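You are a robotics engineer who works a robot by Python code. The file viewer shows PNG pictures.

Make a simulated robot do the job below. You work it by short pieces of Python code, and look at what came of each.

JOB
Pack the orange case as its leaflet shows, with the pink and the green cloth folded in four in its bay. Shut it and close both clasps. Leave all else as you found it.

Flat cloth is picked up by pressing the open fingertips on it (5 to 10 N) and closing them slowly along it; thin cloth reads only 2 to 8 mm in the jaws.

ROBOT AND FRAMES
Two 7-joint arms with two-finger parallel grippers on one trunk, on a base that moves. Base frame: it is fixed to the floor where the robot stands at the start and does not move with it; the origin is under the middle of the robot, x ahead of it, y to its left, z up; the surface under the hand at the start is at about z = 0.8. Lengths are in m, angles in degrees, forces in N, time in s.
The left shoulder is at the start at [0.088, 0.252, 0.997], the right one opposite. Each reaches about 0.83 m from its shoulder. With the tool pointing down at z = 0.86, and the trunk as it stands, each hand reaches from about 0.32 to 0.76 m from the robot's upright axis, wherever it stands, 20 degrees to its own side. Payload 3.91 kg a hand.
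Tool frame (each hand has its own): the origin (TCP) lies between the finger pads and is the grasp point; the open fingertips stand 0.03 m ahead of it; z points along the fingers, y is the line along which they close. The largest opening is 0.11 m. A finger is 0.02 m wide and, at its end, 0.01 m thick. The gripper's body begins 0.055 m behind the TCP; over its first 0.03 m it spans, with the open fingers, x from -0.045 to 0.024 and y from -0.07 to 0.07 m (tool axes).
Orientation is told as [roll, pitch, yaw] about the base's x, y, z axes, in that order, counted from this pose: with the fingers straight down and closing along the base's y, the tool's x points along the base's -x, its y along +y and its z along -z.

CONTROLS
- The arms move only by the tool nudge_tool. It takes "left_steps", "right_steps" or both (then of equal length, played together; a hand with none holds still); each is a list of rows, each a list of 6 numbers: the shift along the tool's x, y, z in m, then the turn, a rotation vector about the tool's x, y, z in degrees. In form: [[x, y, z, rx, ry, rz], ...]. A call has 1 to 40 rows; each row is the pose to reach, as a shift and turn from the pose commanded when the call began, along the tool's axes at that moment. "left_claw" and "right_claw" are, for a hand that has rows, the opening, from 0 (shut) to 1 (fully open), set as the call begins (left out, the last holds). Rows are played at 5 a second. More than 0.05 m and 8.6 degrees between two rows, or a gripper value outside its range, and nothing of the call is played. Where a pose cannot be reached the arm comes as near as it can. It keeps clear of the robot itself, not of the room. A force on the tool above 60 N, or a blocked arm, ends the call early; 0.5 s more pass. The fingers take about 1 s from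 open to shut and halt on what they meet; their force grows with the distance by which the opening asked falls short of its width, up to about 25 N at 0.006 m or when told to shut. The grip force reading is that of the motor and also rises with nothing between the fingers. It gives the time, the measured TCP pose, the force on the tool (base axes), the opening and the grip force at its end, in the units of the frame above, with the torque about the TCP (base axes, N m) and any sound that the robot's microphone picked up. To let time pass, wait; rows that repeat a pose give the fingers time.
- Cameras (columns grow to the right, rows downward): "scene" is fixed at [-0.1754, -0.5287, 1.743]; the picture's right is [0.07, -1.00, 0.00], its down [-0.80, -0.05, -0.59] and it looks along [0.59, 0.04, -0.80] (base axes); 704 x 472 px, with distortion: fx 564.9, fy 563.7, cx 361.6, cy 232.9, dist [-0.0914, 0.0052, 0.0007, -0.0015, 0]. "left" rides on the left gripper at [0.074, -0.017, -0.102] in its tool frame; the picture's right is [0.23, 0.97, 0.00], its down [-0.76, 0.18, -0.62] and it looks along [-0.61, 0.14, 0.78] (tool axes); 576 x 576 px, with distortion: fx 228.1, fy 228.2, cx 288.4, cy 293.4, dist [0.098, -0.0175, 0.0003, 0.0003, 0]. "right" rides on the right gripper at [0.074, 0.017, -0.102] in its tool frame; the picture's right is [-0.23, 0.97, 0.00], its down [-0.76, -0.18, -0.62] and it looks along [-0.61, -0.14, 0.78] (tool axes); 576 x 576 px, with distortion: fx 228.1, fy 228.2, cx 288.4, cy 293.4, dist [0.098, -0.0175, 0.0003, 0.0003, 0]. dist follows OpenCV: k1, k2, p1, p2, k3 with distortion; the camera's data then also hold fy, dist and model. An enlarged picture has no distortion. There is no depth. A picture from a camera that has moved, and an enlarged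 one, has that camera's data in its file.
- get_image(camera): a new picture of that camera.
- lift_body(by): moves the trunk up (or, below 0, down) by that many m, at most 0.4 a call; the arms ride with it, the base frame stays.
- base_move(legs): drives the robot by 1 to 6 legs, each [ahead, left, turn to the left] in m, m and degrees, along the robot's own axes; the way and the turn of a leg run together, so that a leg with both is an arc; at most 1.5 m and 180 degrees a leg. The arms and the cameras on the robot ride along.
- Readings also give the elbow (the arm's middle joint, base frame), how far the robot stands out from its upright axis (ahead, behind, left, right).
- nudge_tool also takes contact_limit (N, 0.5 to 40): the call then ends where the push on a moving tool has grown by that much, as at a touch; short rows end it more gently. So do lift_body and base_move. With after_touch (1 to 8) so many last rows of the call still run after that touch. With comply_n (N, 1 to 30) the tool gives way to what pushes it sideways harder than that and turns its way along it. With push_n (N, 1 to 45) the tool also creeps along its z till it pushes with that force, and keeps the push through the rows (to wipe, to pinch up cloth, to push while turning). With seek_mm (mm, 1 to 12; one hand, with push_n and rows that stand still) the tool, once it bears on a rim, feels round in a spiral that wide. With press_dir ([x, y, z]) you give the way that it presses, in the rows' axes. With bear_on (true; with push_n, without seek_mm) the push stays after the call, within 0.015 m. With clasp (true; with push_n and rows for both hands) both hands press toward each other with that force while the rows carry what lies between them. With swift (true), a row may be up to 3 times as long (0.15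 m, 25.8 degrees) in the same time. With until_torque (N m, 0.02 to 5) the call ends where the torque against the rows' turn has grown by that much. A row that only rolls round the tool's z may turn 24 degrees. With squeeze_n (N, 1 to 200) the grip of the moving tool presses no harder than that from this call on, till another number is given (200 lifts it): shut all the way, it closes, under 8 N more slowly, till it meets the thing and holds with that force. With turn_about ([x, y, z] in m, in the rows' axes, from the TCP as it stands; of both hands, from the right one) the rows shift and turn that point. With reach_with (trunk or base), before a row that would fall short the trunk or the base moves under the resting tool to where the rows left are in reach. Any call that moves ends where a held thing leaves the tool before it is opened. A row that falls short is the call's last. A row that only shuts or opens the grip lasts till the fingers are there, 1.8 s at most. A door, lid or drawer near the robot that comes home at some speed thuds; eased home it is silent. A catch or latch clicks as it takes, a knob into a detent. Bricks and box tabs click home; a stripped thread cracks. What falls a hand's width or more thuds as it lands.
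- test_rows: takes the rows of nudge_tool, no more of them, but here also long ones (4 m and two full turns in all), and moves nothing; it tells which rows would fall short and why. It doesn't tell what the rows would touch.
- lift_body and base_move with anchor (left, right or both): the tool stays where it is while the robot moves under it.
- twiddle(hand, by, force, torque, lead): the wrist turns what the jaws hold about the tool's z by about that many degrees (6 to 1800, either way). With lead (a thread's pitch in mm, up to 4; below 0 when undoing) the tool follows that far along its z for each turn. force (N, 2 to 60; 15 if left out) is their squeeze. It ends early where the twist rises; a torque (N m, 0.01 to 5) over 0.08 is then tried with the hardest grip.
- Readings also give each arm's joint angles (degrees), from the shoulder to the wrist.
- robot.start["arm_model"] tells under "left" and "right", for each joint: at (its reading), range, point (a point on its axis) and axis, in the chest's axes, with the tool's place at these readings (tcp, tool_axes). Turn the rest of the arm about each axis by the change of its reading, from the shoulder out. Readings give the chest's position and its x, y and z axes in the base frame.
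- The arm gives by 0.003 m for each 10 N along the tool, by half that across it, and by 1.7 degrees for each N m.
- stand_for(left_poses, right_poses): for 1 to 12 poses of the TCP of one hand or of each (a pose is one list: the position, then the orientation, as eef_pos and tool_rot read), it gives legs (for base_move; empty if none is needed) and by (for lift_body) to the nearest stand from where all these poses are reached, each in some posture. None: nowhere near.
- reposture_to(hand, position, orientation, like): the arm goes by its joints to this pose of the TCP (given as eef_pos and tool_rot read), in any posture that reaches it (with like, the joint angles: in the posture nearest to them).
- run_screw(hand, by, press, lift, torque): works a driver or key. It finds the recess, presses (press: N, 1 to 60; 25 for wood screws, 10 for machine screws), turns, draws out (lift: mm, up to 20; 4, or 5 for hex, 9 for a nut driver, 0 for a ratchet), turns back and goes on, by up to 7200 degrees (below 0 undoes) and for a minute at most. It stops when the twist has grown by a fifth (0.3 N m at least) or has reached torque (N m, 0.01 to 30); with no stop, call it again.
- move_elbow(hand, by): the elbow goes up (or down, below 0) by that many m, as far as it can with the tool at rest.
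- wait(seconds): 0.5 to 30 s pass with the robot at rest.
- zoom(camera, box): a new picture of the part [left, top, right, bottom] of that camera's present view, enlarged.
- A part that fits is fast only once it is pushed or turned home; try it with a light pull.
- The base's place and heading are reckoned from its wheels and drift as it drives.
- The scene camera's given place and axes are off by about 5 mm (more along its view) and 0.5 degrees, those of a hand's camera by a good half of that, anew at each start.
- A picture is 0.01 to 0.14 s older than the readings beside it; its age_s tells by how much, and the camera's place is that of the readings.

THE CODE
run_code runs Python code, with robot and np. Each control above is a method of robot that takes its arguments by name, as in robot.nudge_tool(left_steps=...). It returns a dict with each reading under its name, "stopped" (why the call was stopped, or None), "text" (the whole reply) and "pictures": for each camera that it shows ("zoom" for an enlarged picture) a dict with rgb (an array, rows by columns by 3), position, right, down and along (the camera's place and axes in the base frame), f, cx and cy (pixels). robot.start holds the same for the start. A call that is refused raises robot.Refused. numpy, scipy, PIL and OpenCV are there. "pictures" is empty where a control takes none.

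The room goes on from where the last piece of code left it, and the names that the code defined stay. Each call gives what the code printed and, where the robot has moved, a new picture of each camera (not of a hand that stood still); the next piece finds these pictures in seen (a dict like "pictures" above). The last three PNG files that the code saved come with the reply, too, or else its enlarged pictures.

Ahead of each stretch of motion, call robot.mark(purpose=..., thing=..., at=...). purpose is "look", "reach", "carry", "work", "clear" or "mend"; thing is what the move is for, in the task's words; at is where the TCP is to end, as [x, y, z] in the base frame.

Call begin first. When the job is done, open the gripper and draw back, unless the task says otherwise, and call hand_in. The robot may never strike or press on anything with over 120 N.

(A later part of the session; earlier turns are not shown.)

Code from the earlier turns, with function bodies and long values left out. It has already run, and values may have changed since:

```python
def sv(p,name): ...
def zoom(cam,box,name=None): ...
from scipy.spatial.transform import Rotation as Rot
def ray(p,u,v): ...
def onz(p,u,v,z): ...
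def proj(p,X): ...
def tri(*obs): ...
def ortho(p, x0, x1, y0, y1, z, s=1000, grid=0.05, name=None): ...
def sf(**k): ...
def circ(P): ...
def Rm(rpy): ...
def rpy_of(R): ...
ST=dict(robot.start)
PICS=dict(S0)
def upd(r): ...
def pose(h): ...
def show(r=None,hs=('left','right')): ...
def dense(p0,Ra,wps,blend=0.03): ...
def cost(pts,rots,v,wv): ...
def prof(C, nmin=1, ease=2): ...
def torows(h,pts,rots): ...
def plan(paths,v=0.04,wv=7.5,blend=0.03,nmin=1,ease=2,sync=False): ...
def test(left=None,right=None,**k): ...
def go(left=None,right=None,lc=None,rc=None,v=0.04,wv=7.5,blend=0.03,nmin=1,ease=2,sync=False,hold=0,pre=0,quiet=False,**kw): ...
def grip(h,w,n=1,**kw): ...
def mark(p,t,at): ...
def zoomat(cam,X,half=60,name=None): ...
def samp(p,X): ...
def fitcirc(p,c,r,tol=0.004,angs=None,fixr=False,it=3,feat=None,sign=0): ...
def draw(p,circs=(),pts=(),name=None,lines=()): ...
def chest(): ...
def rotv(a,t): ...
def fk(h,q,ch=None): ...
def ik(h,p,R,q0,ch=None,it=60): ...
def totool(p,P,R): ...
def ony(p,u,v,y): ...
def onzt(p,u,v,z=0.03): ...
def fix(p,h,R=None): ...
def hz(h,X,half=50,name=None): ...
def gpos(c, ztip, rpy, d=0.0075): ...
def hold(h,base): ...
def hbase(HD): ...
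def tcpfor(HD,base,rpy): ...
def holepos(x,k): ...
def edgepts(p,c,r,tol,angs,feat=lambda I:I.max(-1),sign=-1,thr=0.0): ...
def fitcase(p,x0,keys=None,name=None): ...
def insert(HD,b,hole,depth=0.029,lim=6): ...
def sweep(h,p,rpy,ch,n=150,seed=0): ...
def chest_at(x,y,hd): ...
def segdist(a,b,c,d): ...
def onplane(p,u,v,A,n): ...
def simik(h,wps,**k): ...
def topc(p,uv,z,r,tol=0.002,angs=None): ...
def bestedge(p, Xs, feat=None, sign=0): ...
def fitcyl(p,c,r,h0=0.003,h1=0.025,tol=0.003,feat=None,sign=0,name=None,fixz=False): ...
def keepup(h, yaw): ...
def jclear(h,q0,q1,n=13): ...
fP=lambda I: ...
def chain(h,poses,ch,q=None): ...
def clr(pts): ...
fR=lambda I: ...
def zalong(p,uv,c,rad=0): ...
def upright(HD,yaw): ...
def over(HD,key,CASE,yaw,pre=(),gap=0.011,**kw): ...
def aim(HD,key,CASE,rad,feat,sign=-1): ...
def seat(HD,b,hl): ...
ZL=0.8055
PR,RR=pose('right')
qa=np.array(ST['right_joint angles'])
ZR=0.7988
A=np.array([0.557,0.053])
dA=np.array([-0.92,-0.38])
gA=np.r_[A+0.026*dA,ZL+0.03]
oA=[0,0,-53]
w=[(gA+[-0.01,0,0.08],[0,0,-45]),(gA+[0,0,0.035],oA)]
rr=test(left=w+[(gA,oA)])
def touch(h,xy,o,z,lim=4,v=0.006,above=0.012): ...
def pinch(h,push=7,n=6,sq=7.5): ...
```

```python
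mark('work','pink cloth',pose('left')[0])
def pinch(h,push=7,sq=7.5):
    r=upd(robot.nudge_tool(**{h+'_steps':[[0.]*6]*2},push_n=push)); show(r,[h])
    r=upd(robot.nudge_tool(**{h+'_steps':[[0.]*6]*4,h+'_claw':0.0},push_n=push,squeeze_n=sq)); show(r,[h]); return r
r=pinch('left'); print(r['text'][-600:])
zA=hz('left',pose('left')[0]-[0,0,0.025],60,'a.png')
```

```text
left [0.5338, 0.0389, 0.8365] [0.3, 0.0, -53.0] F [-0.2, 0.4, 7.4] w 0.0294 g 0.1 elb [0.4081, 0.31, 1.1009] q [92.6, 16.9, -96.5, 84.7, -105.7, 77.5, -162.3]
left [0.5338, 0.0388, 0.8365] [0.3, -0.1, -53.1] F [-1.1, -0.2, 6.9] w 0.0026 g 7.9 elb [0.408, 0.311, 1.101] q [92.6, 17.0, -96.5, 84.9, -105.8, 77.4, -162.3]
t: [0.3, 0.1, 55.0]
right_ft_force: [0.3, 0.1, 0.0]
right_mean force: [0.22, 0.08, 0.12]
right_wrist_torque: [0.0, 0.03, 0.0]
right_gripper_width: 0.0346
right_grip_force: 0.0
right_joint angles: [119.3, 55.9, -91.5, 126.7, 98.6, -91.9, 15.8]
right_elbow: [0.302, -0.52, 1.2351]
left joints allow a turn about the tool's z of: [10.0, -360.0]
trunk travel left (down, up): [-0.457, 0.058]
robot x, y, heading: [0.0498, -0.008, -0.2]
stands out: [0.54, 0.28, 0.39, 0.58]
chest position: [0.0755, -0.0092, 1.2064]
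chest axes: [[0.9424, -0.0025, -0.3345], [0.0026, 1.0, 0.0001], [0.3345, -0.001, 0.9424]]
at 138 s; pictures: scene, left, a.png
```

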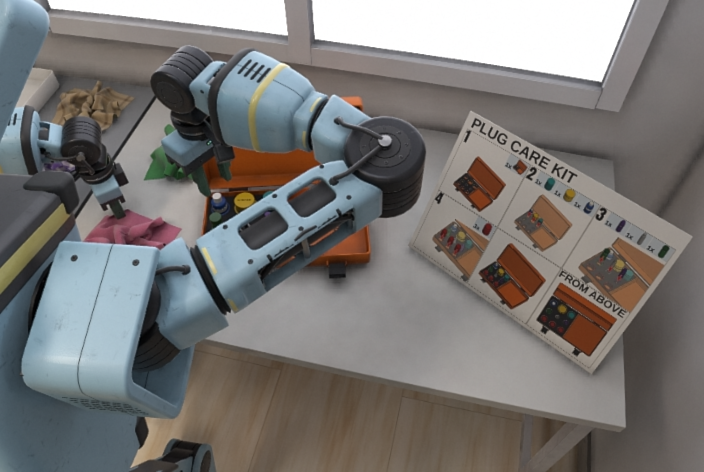

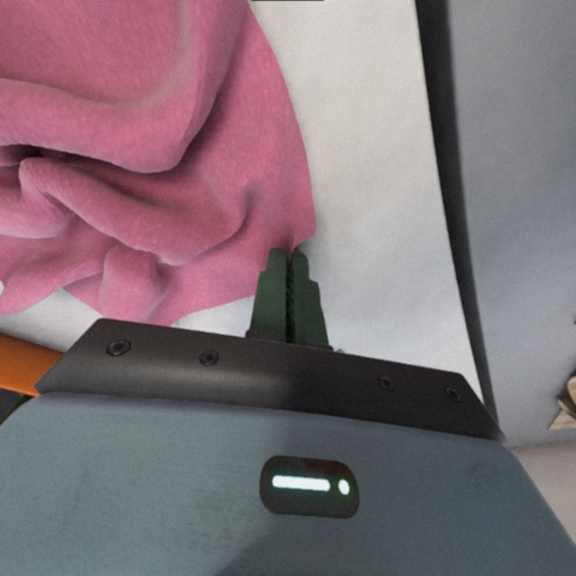

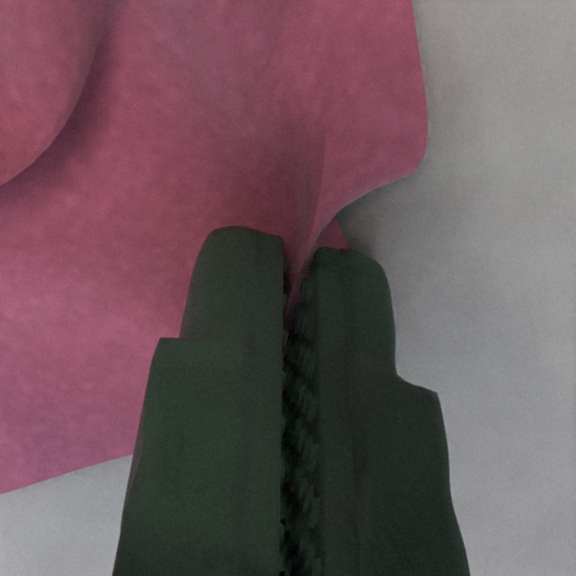

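```python
PL,RL=pose('left')
C=np.array([0.498,-0.101]); oC=[0,0,45]; gC=np.r_[C+0.026*np.array([-0.55,0.83]),ZR+0.03]
wl=[(PL+[0,0.005,0.025],RL),([0.53,0.105,0.885],[0,0,-35])]
wr=[(gC+[-0.02,-0.04,0.13],oC),(gC+[0,0,0.045],oC)]
rr=test(left=wl,right=wr)
if 'fall short' not in rr['text']:
    mark('reach','pink cloth',gC)
    r=go(left=wl,right=wr,lc=0,rc=0.029,squeeze_n=200,v=0.03,blend=0.04,pre=1)
    zC=hz('right',np.r_[C,ZR],80,'a.png')
    ortho(zC,0.43,0.55,-0.14,-0.02,ZR+0.001,s=6000,grid=0.01,name='b.png')
```

```text
9 rows: every row is in reach
left [0.5298, 0.1055, 0.8826] [-0.1, -0.1, -34.8] F [-0.1, 0.0, 0.1] w 0.0023 g 25.4 elb [0.3919, 0.3769, 1.125] q [95.6, 28.9, -93.3, 96.1, -103.3, 81.4, -146.2]
right [0.4836, -0.079, 0.8734] [0.2, 0.0, 45.3] F [0.3, -0.1, 0.4] w 0.0294 g 0.1 elb [0.406, -0.3679, 1.1422] q [100.2, 23.4, -102.2, 101.6, 78.2, -76.2, 35.1]
at 141 s; pictures: scene, right, left, a.png, b.png
```

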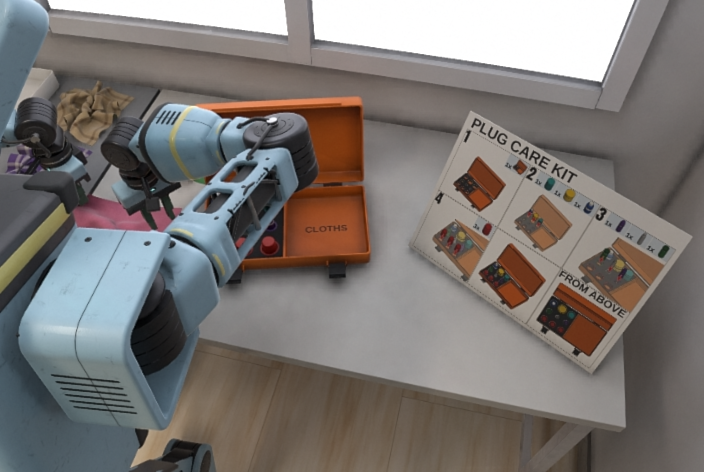

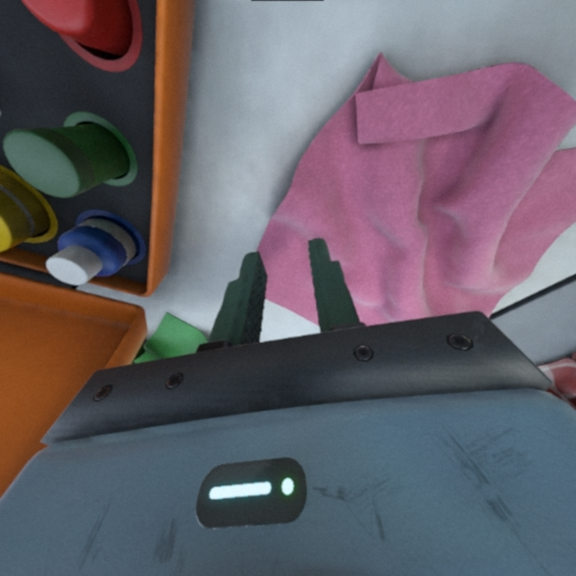

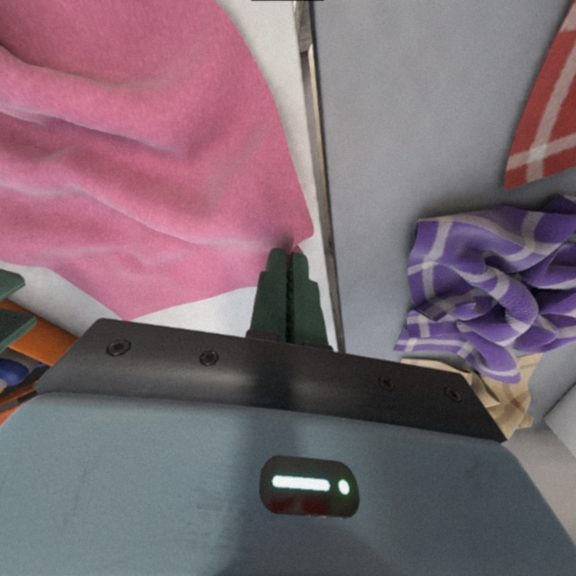

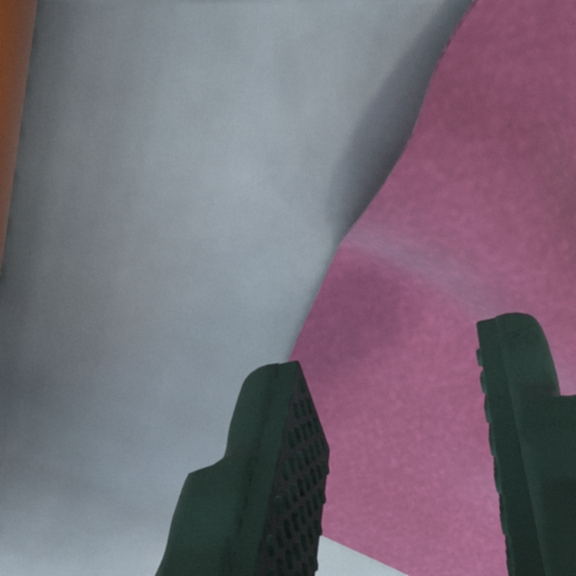

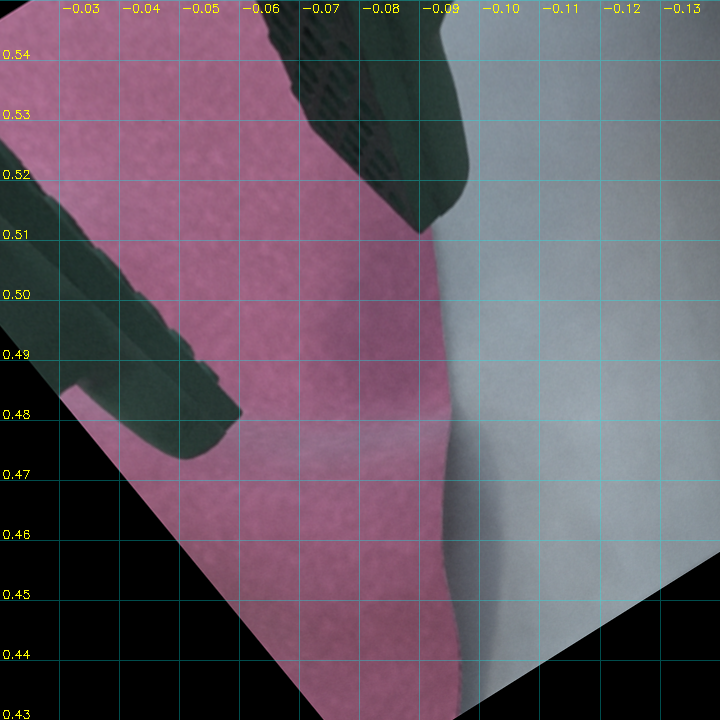

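```python
PICS.update(seen)
pr=fix(PICS['right'],'right'); pl=fix(PICS['left'],'left')
zz=fix(zoom('right',[200,20,576,396]),'right')
ortho(zz,0.32,0.66,-0.18,0.16,ZR+0.001,s=2600,grid=0.02,name='a.png')
ortho(pl,0.32,0.66,-0.18,0.16,ZL+0.001,s=2600,grid=0.02,name='b.png')
zoom('scene',[60,160,220,270],'c.png');
```

```text
at 141 s; pictures: a.png, b.png, c.png
```

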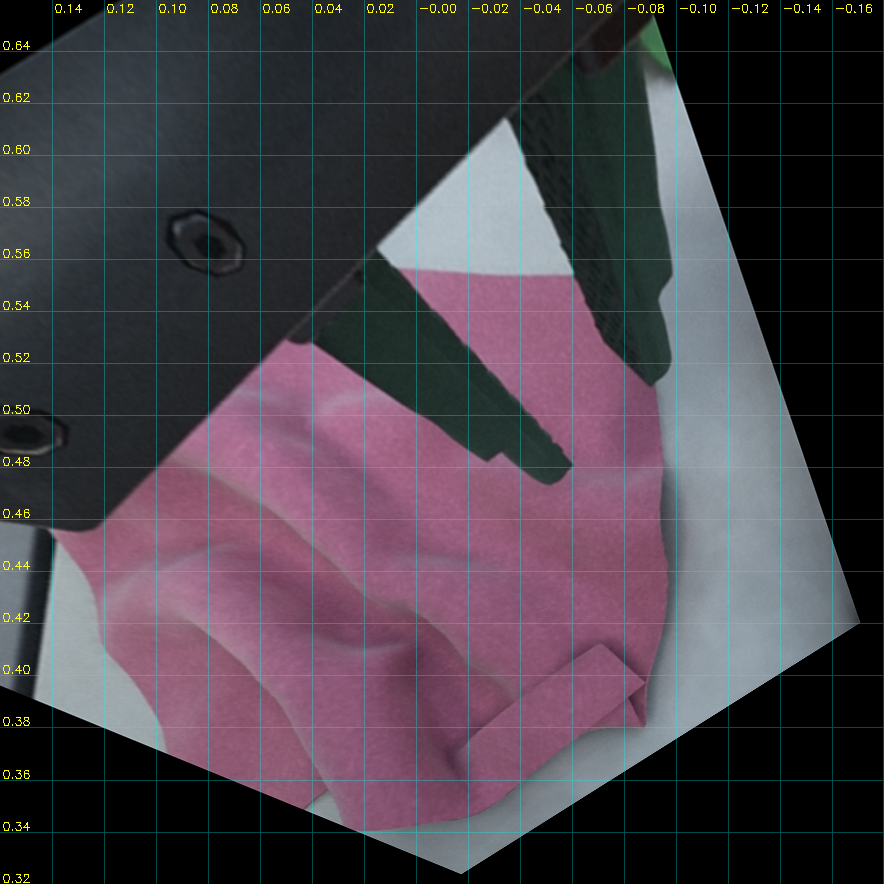

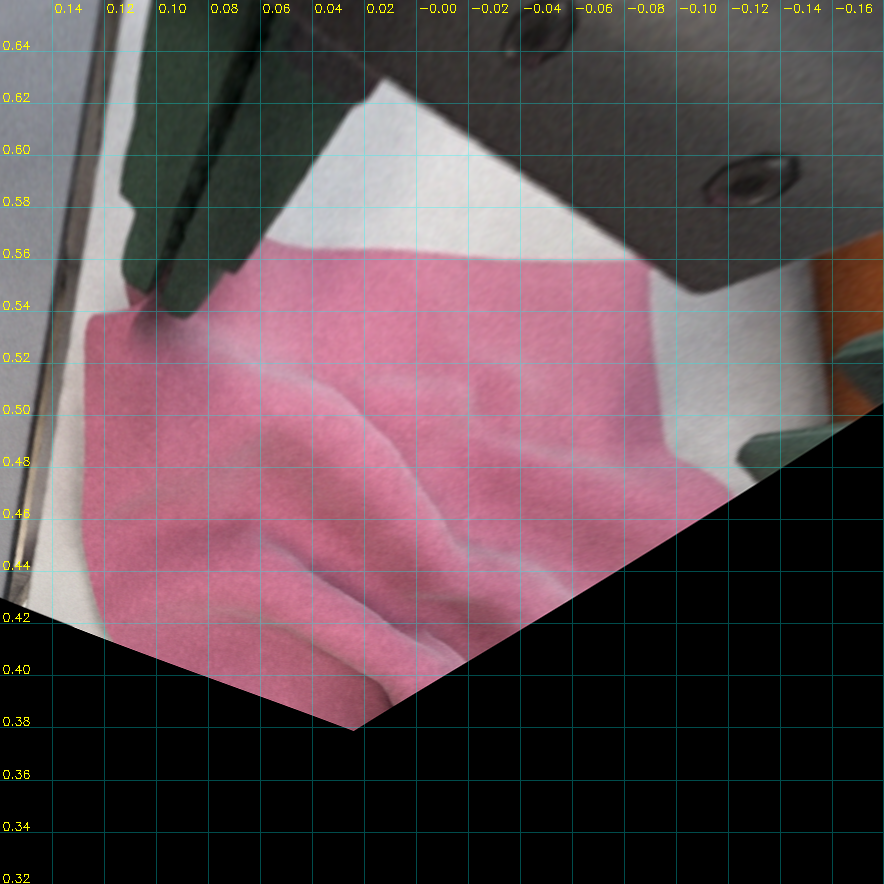

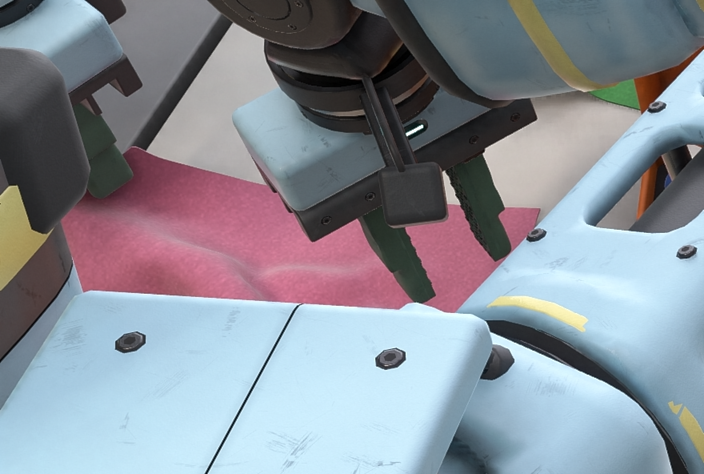

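```python
def tcp(tip,o): return np.array(tip,float)-0.03*Rm(o)[:,2]
def tip(h):
    P,R=pose(h); return P+0.03*R[:,2]
def lean(yaw,rx=0,ry=0):
    # yaw about the vertical, then lean about the base's x and y
    return list(rpy_of(Rot.from_euler('xy',[rx,ry],degrees=True).as_matrix()@Rm([0,0,yaw])))
oC=[0,0,57]; C=np.array([0.554,-0.088]); xy=C+0.026*np.array([-0.76,0.65])+[0.001,0.002]
oL=lean(-40,rx=-12); print(Rm(oL)[:,2])
tl=tip('left')
wl=[(tcp(tl,oL),oL)]; wr=[(np.r_[xy,ZR+0.03+0.022],oC)]
rr=test(left=wl,right=wr+[(np.r_[xy,ZR+0.03],oC)])
if 'fall short' not in rr['text']:
    r=go(left=wl,right=wr,v=0.025)
    zC=hz('right',np.r_[C,ZR],70)
    ortho(zC,0.48,0.60,-0.12,0.0,ZR+0.001,s=6000,grid=0.01,name='b.png'); print(xy)
```

```text
[-0.     -0.2079 -0.9781]
5 rows: every row is in reach
left [0.5301, 0.1119, 0.8816] [-9.1, -7.6, -39.4] F [-0.2, 0.3, -0.1] w 0.0023 g 24.7 elb [0.371, 0.411, 1.1141] q [92.2, 35.6, -89.5, 98.6, -100.1, 72.1, -157.2]
right [0.536, -0.0698, 0.8511] [-0.2, 0.0, 56.8] F [0.2, -0.3, -0.1] w 0.0294 g 0.1 elb [0.4121, -0.3379, 1.1299] q [98.2, 18.1, -102.0, 86.8, 79.5, -74.2, 14.3]
[ 0.5352 -0.0691]
at 142 s; pictures: scene, right, left, b.png
```

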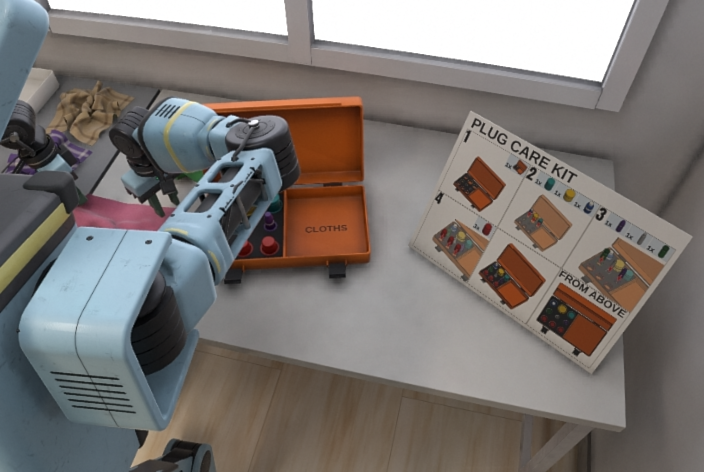

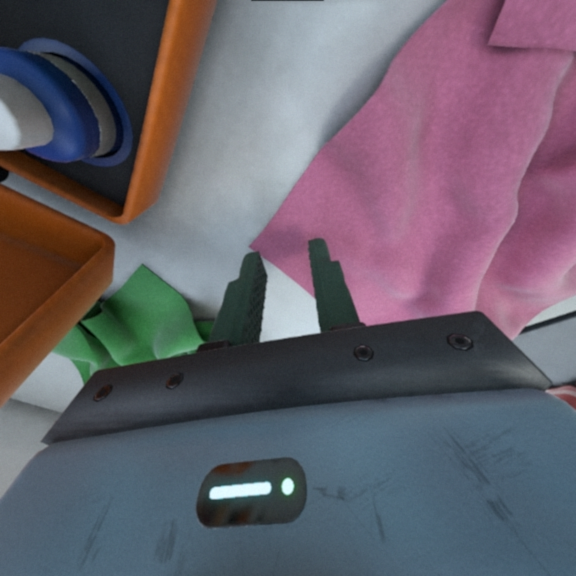

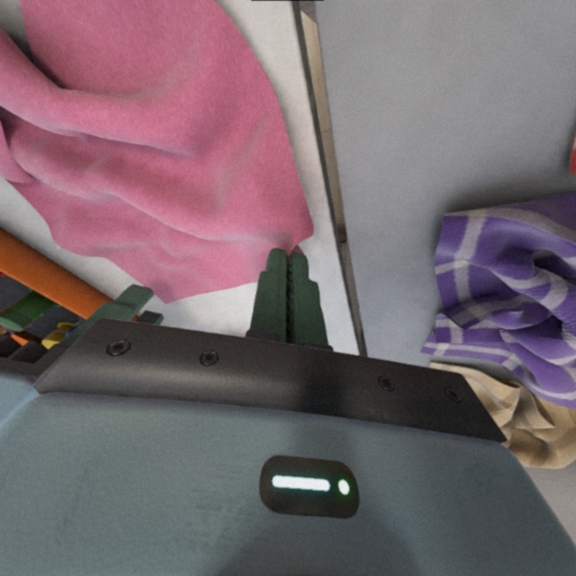

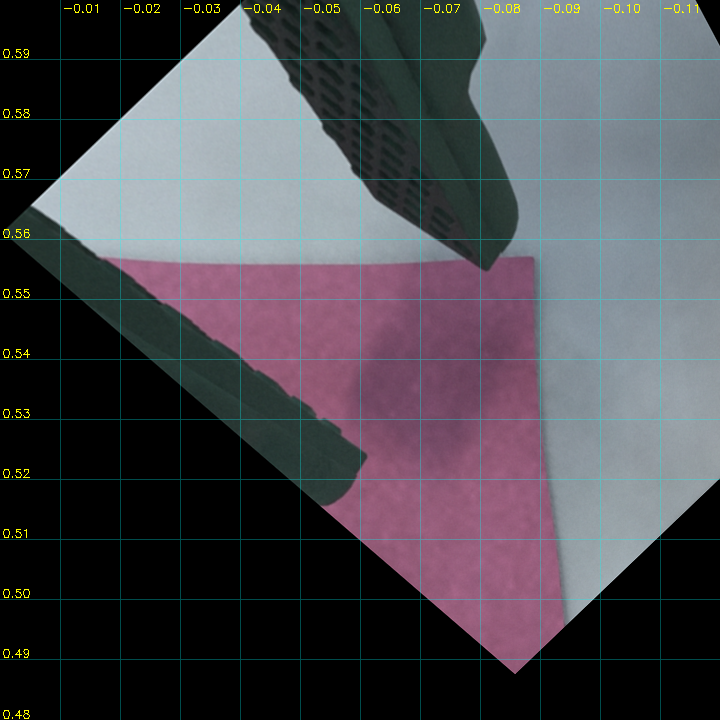

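```python
r=touch('right',[0.5362,-0.0724],oC,ZR,above=0.008)
mark('work','pink cloth',pose('right')[0])
r=pinch('right')
zA=hz('right',tip('right'),70,'a.png')
```

```text
STOPPED: stopped in row 7 (right hand): the force on the tool changed by as much as was asked; the commanded pose now lies on the row's line, as far along as the tool got
right [0.5364, -0.0716, 0.829] [-0.3, 0.0, 56.8] F [0.6, -0.2, 0.9] w 0.0294 g 0.0 elb [0.411, -0.335, 1.1209] q [96.9, 17.6, -103.7, 84.9, 78.6, -71.8, 13.7]
right [0.5364, -0.0715, 0.8287] [-0.3, -0.1, 56.7] F [-0.9, -1.2, 7.8] w 0.0294 g 0.0 elb [0.4112, -0.335, 1.1199] q [96.7, 17.5, -103.6, 84.8, 78.5, -71.7, 13.7]
right [0.5364, -0.0717, 0.8288] [-0.2, -0.3, 56.7] F [1.0, -0.5, 6.9] w 0.0 g 20.1 elb [0.4099, -0.336, 1.12] q [96.7, 17.7, -103.4, 84.9, 78.4, -71.7, 13.7]
at 148 s; pictures: scene, right, a.png
```

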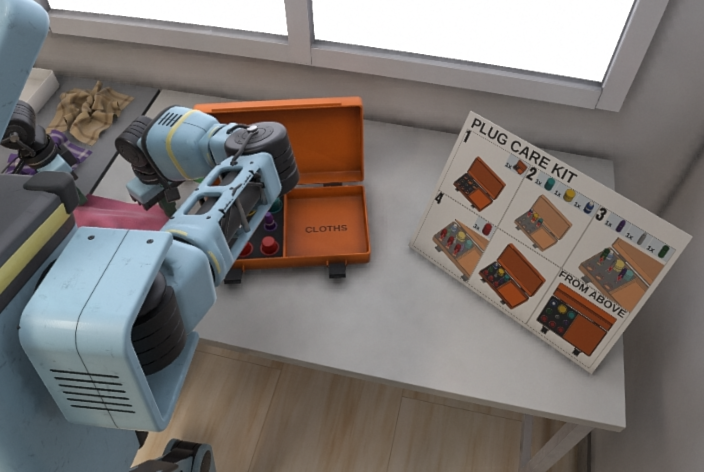

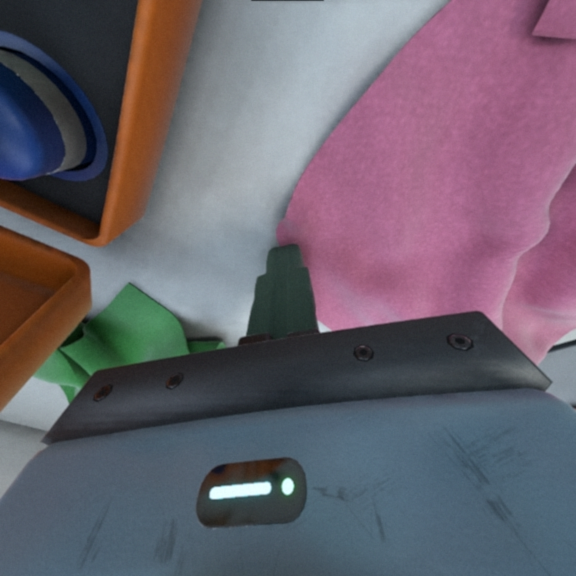

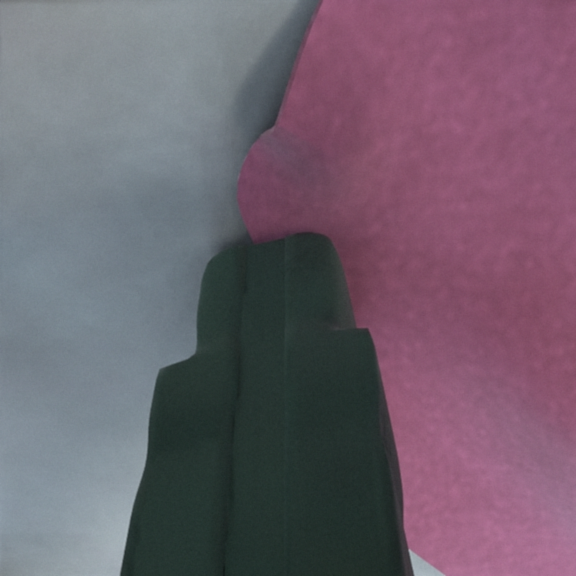

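```python
PR,RR=pose('right')
mark('carry','pink cloth',PR+[0,0,0.03])
r=go(right=[(PR+[0,0.002,0.03],RR)],rc=0,squeeze_n=200,v=0.015)
zA=hz('right',tip('right'),90,'a.png')
zB=hz('left',tip('right'),70,'b.png')
```

```text
right [0.5358, -0.0701, 0.8558] [-0.1, -0.2, 56.7] F [0.4, 0.0, -0.1] w 0.0 g 19.8 elb [0.4121, -0.34, 1.1328] q [98.8, 18.5, -101.8, 87.4, 79.9, -74.4, 14.5]
at 149 s; pictures: scene, right, a.png, b.png
```

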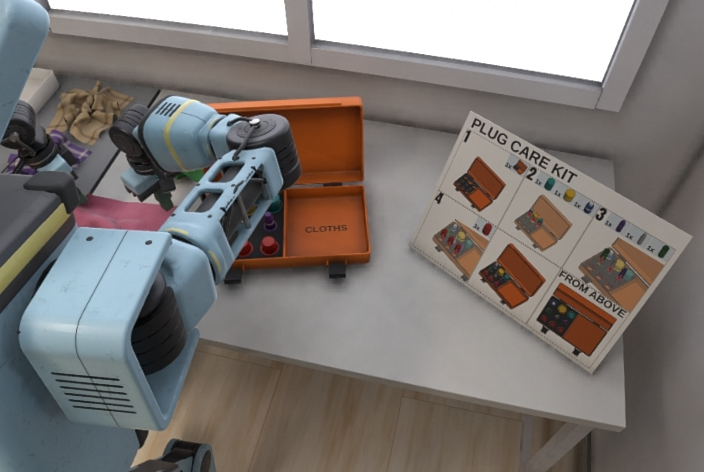

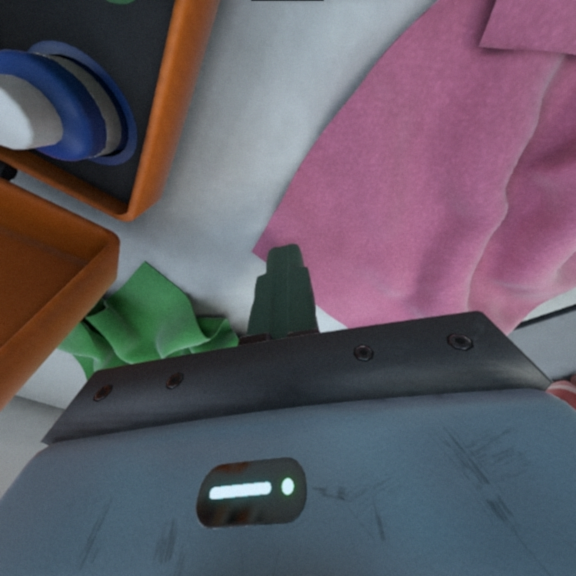

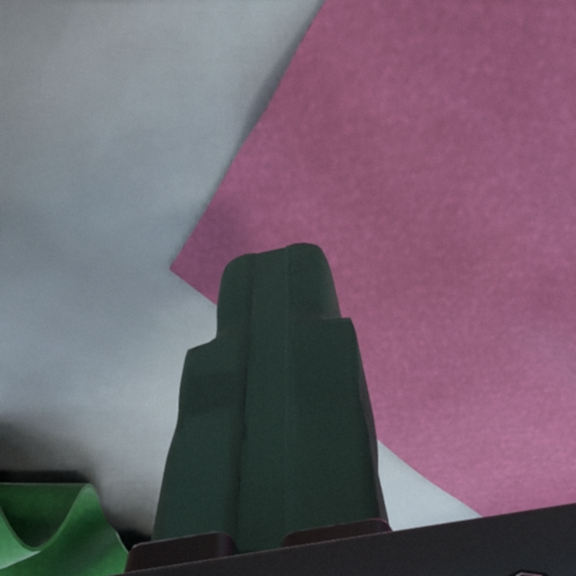

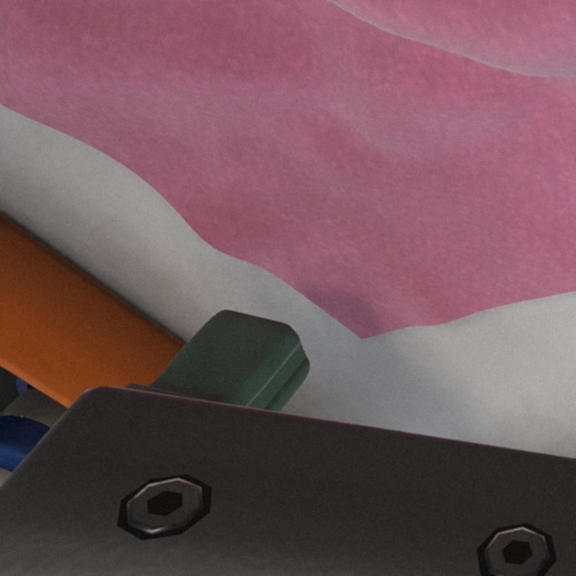

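```python
zC=hz('right',np.r_[C,ZR],70)
print(onz(zA,170,268,ZR+0.001))
oL=lean(-40,rx=-22)
wl=[(tcp([0.53,0.085,0.835],oL),oL)]; wr=[(np.r_[0.5315,-0.0665,ZR+0.03+0.016],oC)]
rr=test(left=wl,right=wr+[(np.r_[0.5315,-0.0665,ZR+0.03],oC)])
if 'fall short' not in rr['text']:
    mark('mend','pink cloth',[0.5315,-0.0665,ZR+0.03])
    r=go(left=wl,right=wr,rc=0.036,v=0.015)
    zC=hz('right',np.r_[C,ZR],70)
    ortho(zC,0.48,0.60,-0.12,0.0,ZR+0.001,s=6000,grid=0.01,name='b.png')
```

```text
[ 0.5606 -0.0839  0.7998]
4 rows: every row is in reach
left [0.5303, 0.0957, 0.8625] [-17.5, -13.9, -37.9] F [-0.4, 0.5, 0.2] w 0.0023 g 24.9 elb [0.3588, 0.4179, 1.091] q [86.8, 37.0, -86.6, 96.8, -97.2, 63.0, -162.9]
right [0.5318, -0.0668, 0.8446] [0.2, 0.1, 57.2] F [0.4, -0.1, 0.4] w 0.0359 g 0.0 elb [0.412, -0.336, 1.1259] q [97.6, 17.8, -102.1, 86.6, 79.4, -73.9, 14.2]
at 150 s; pictures: scene, right, left, b.png
```

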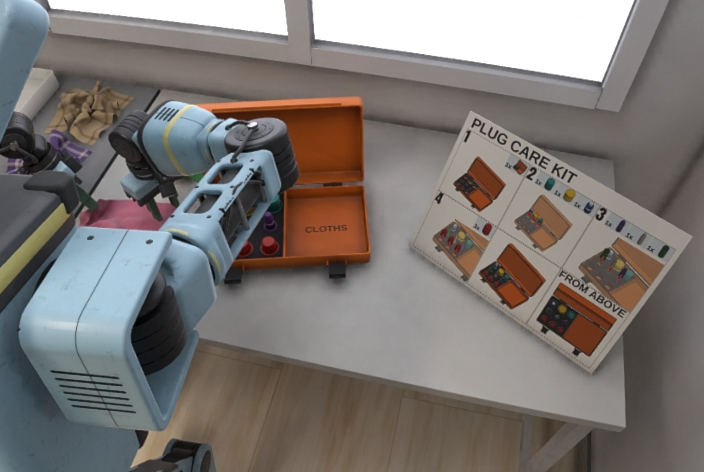

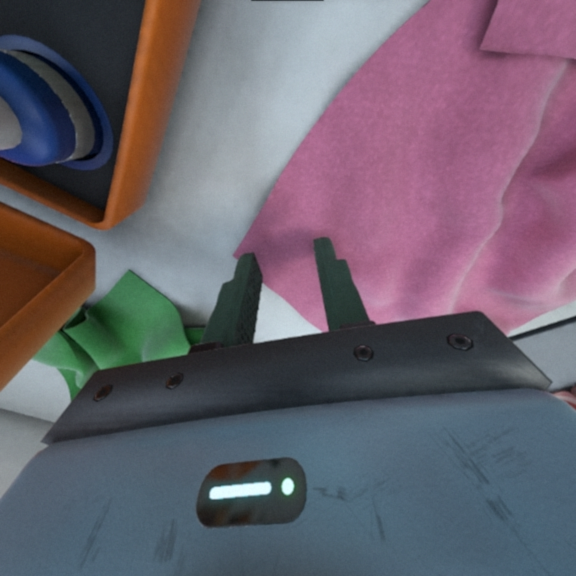

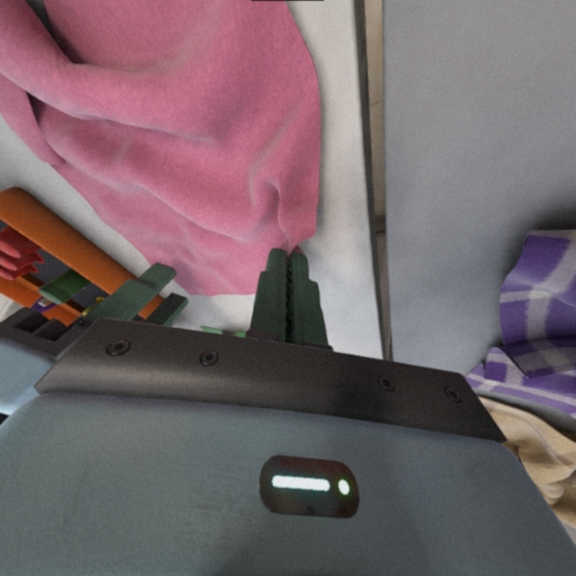

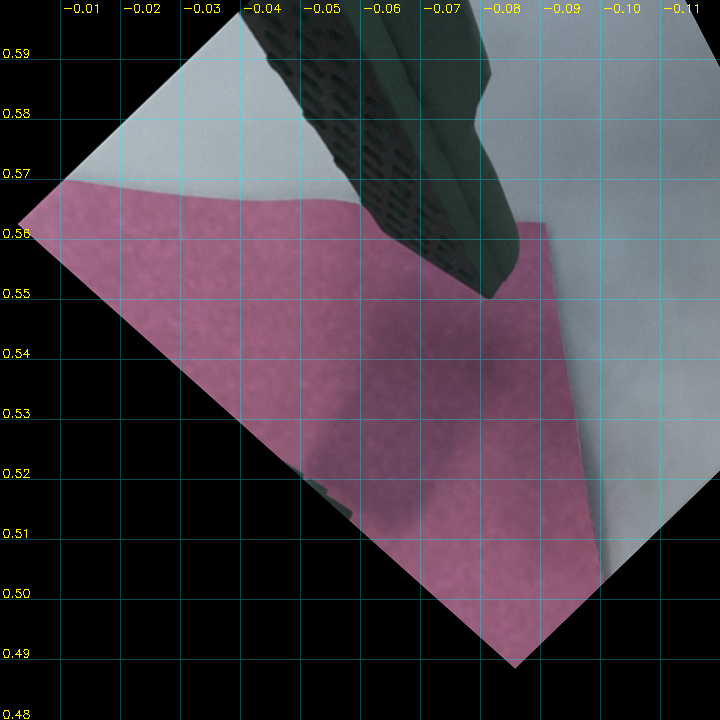

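```python
r=touch('right',[0.5385,-0.0703],oC,ZR,above=0.007)
r=pinch('right')
zA=hz('right',tip('right'),70,'a.png')
```

```text
STOPPED: stopped in row 6 (right hand): the force on the tool changed by as much as was asked; the commanded pose now lies on the row's line, as far along as the tool got
right [0.5381, -0.0692, 0.8293] [-0.4, 0.2, 57.2] F [0.4, 0.1, 1.0] w 0.0359 g 0.0 elb [0.4099, -0.332, 1.1171] q [96.1, 17.1, -102.5, 84.0, 78.0, -72.9, 12.9]
right [0.5383, -0.0695, 0.829] [-0.4, 0.1, 57.2] F [-0.9, -0.8, 7.5] w 0.0359 g 0.1 elb [0.4099, -0.332, 1.1171] q [96.0, 17.1, -102.5, 83.9, 77.9, -72.8, 12.8]
right [0.539, -0.0698, 0.8287] [-0.2, 0.0, 57.0] F [0.8, 0.9, 6.7] w 0.0026 g 8.0 elb [0.4102, -0.333, 1.1161] q [95.8, 17.3, -102.2, 83.9, 77.9, -72.8, 12.8]
at 156 s; pictures: scene, right, a.png
```

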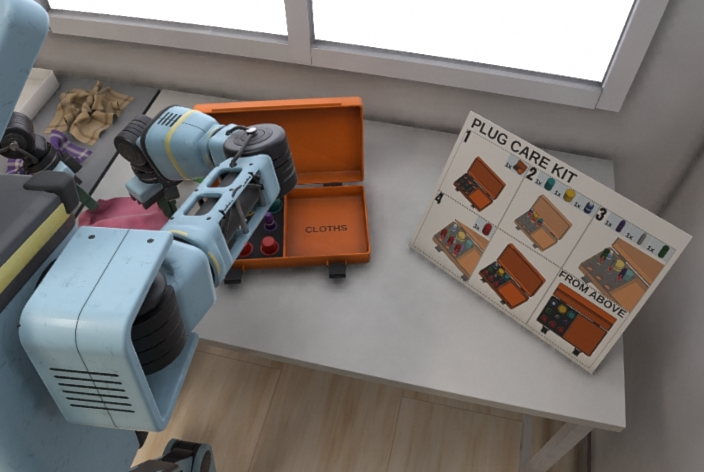

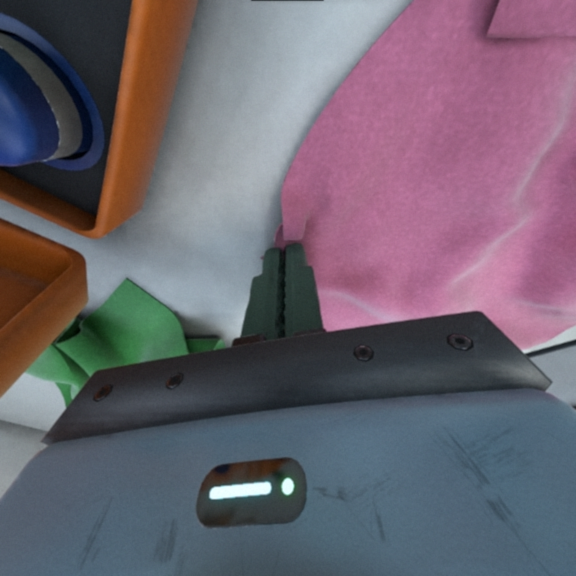

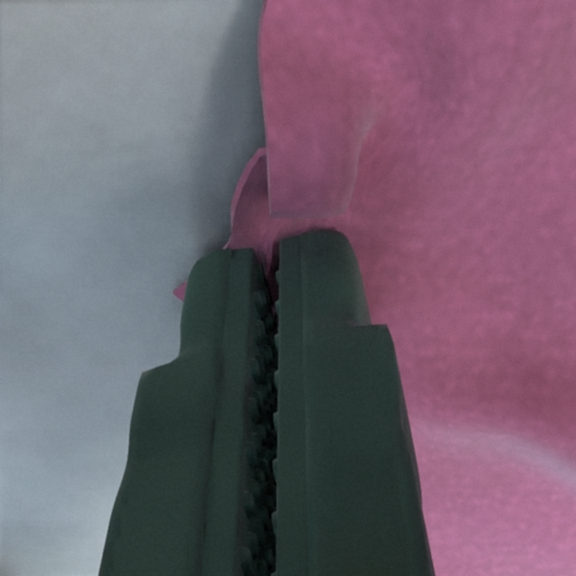

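```python
DL=np.array([0.005,0.0,0.0067])   # left arm's frame minus the right's
oL=lean(-42,rx=-15); oRr=lean(48,rx=15)
def two(ws,span,**k):
    # ws: list of (x,y,height over the table) of the middle between the two fingertips
    wl=[];wr=[]
    for i,w in enumerate(ws):
        s=span[i] if np.ndim(span) else span
        a=np.radians(w[3]) if len(w)>3 else 0.0; Rz=Rot.from_euler('z',a).as_matrix()
        m=np.array([w[0],w[1],ZR+w[2]]); d=Rz@np.array([0,s/2,0])
        RL_=Rz@Rm(oL); RR_=Rz@Rm(oRr)
        wl.append((m+d+DL-0.03*RL_[:,2],RL_)); wr.append((m-d-0.03*RR_[:,2],RR_))
    return dict(left=wl,right=wr)
W=two([(0.525,0.005,0.06),(0.50,0.0,0.265)],[0.16,0.168])
rr=test(**W,sync=True)
if 'fall short' not in rr['text']:
    mark('work','pink cloth',W['right'][-1][0])
    r=go(**W,sync=True,v=0.03,lc=0,rc=0,squeeze_n=200,pre=1,hold=2)
    print(tip('left'),tip('right'))
```

```text
10 rows: every row is in reach
left [0.5049, 0.0918, 1.0997] [-11.2, -10.1, -41.1] F [-0.5, 0.5, 0.2] w 0.0023 g 25.0 elb [0.3821, 0.4141, 1.2091] q [109.7, 36.1, -75.9, 107.0, -81.0, 89.2, -150.0]
right [0.5005, -0.0917, 1.0897] [10.1, -10.8, 46.8] F [0.2, 0.1, 0.0] w 0.0021 g 24.4 elb [0.385, -0.423, 1.2271] q [114.0, 33.9, -83.0, 106.7, 100.7, -83.9, 25.7]
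[0.505  0.084  1.0707] [ 0.5005 -0.0841  1.0607]
at 159 s; pictures: scene, right, left
```

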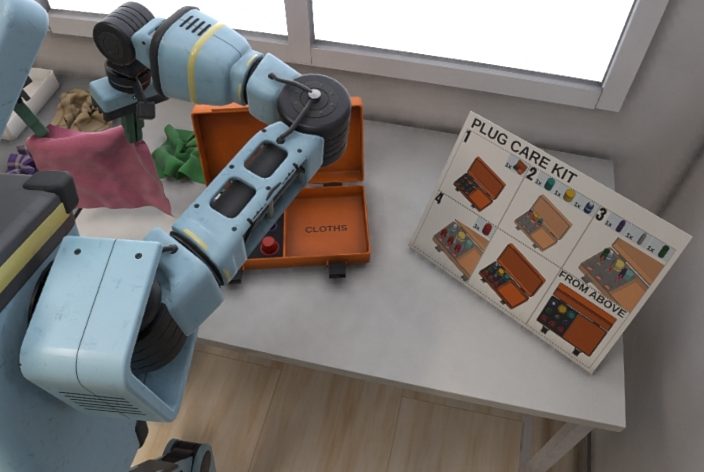

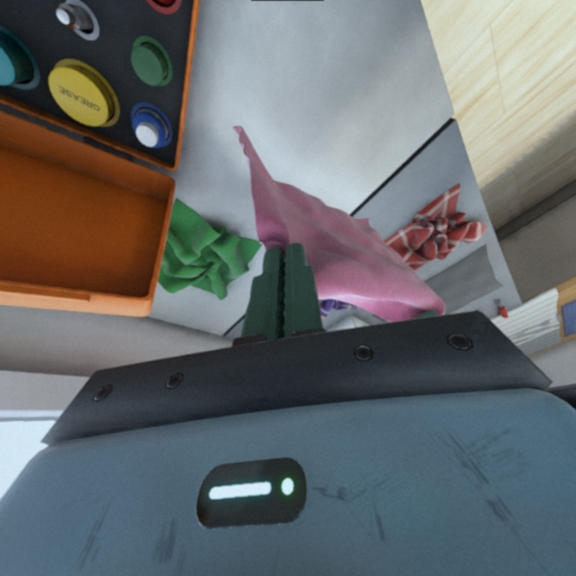

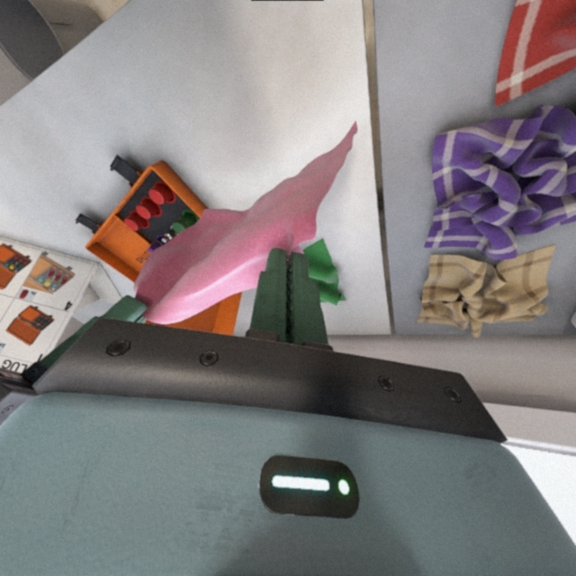

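```python
def views():
    out={}
    for c in('left','right','scene'):
        p=robot.get_image(camera=c)['pictures'][c]; PICS[c]=p
        out[c]=p if c=='scene' else fix(p,c)
    out['left']=dict(out['left']); out['left']['position']=out['left']['position']-DL
    return out
def zv(c,box,name=None):
    p=zoom(c,box,name)
    if c=='scene': return p
    p=fix(p,c)
    if c=='left': p['position']=p['position']-DL
    return p
vl=zv('left',[120,90,400,370],'a.png'); vr=zv('right',[200,90,480,370],'b.png'); vs=zv('scene',[0,100,200,234],'c.png')
```

```text
at 162 s; pictures: a.png, b.png, c.png
```

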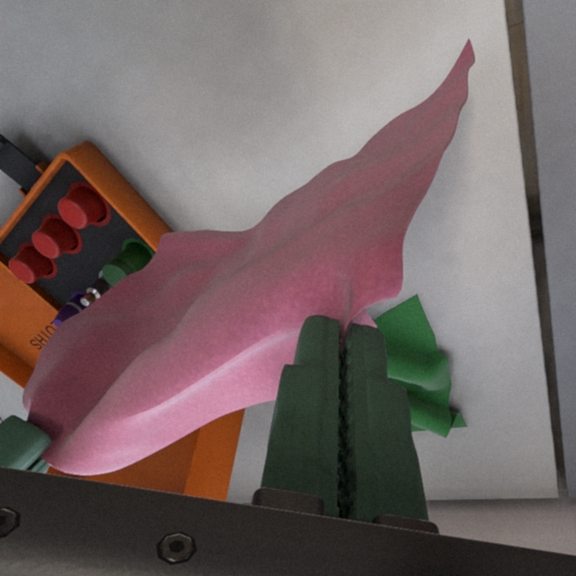

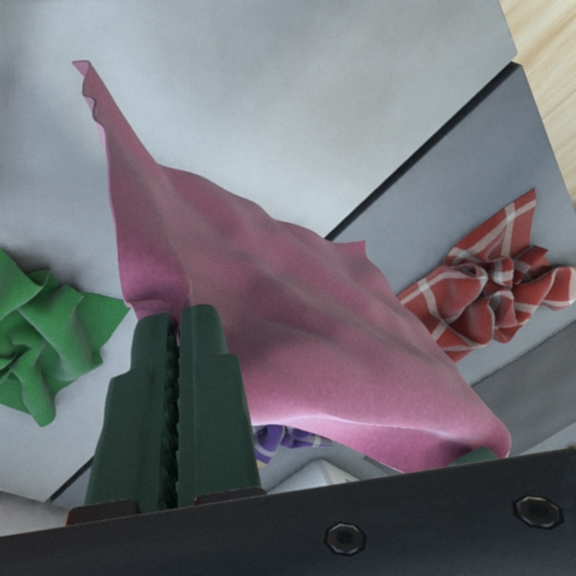

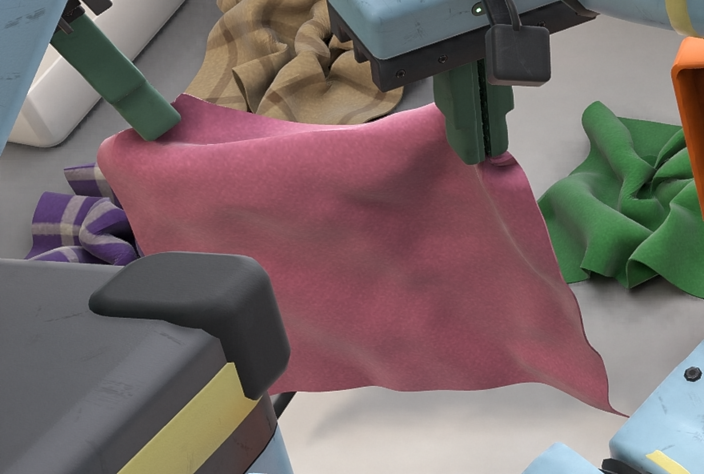

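```python
Bc=tri((vl,470,39),(vr,366,241)); print('B',Bc)
Dc=tri((vr,71,62),(vl,162,235)); print('D',Dc, tri((vr,71,62),(vs,630,417)))
print(np.linalg.norm(Bc[0]-Dc[0]))
print(tip('left')-DL,tip('right'))
print('green',[onz(vr,u,v,ZR+0.001).round(3) for u,v in ((130,306),)],[onz(vl,u,v,ZR+0.001).round(3) for u,v in ((416,294),(468,427))])
print('table left edge',[onz(vl,u,v,ZR).round(3) for u,v in ((503,0),(530,250),(556,497))])
```

```text
B (array([0.4694, 0.1257, 0.8537]), [0.0007, 0.0007])
D (array([ 0.4803, -0.1165,  0.8663]), [0.0048, 0.0048]) (array([ 0.4866, -0.1159,  0.8586]), [0.0006, 0.0006])
0.24276051940149623
[0.5   0.084 1.064] [ 0.5005 -0.0841  1.0607]
green [array([0.632, 0.017, 0.8  ])] [array([0.628, 0.018, 0.8  ]), array([0.801, 0.004, 0.8  ])]
table left edge [array([0.468, 0.143, 0.799]), array([0.625, 0.117, 0.799]), array([0.944, 0.062, 0.799])]
at 162 s; pictures: none, as the robot has not moved
```

```python
W=two([(0.575,-0.008,0.245),(0.555,-0.010,0.212),(0.48,-0.012,0.172),(0.385,-0.012,0.105)],0.170)
rr=test(**W,sync=True,v=0.022,blend=0.025)
if 'fall short' not in rr['text']:
    mark('work','pink cloth',W['right'][-1][0])
    r=go(**W,sync=True,v=0.022,blend=0.025)
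    print(tip('left')-DL,tip('right'))
```

```text
16 rows: every row is in reach
left [0.3899, 0.0804, 0.9401] [-11.3, -9.9, -40.9] F [-0.2, 0.0, 0.5] w 0.0023 g 24.5 elb [0.358, 0.436, 1.1281] q [94.1, 40.7, -89.0, 130.2, -104.6, 75.7, -132.5]
right [0.3843, -0.1052, 0.9321] [10.6, -11.3, 47.1] F [0.0, 0.2, 0.3] w 0.0021 g 24.6 elb [0.356, -0.4621, 1.145] q [98.4, 41.8, -95.4, 131.1, 75.4, -70.3, 41.8]
[0.3849 0.0726 0.9044] [ 0.3842 -0.0972  0.9032]
at 166 s; pictures: scene, right, left
```

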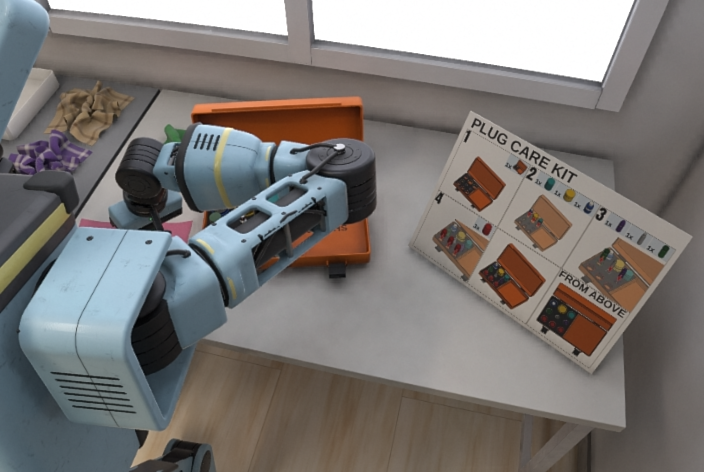

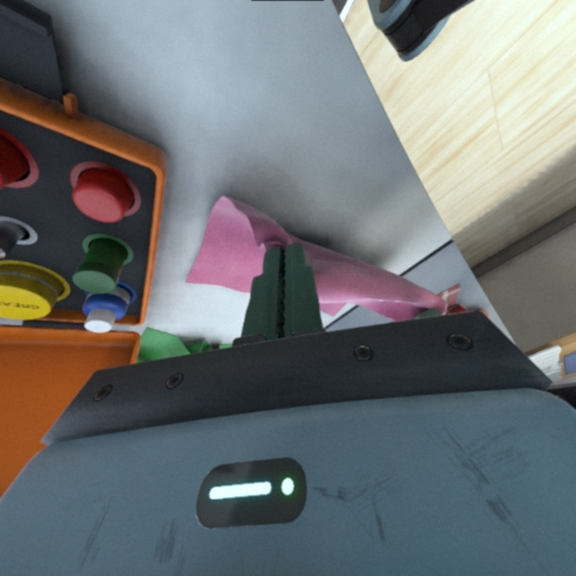

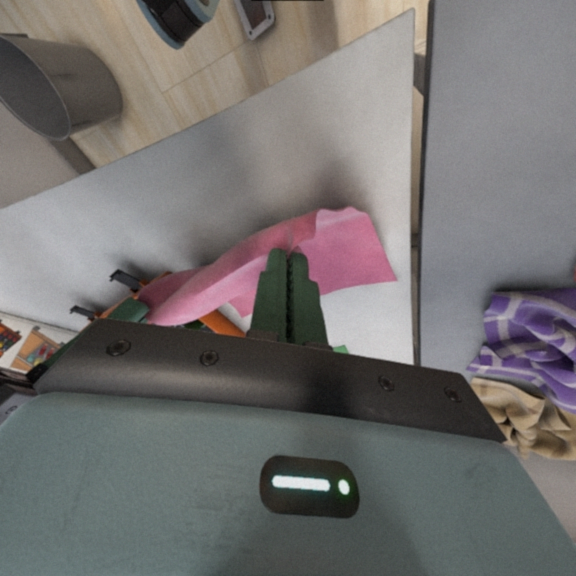

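```python
V=views()
vl=zv('left',[200,160,420,380]); vr=zv('right',[160,160,380,380])
ortho(vl,0.32,0.60,-0.18,0.16,ZR+0.001,s=2600,grid=0.02,name='a.png')
ortho(vr,0.32,0.60,-0.18,0.16,ZR+0.001,s=2600,grid=0.02,name='b.png')
print(onz(V['left'],397,281,ZR+0.001),onz(V['right'],187,282,ZR+0.001),tri((V['left'],397,281),(V['right'],335,316)),tri((V['left'],243,317),(V['right'],187,282)))
```

```text
[0.5138 0.1215 0.7998] [ 0.5221 -0.1182  0.7998] (array([0.5058, 0.122 , 0.8034]), [0.0036, 0.0036]) (array([ 0.5188, -0.1191,  0.803 ]), [0.0003, 0.0003])
at 166 s; pictures: a.png, b.png
```

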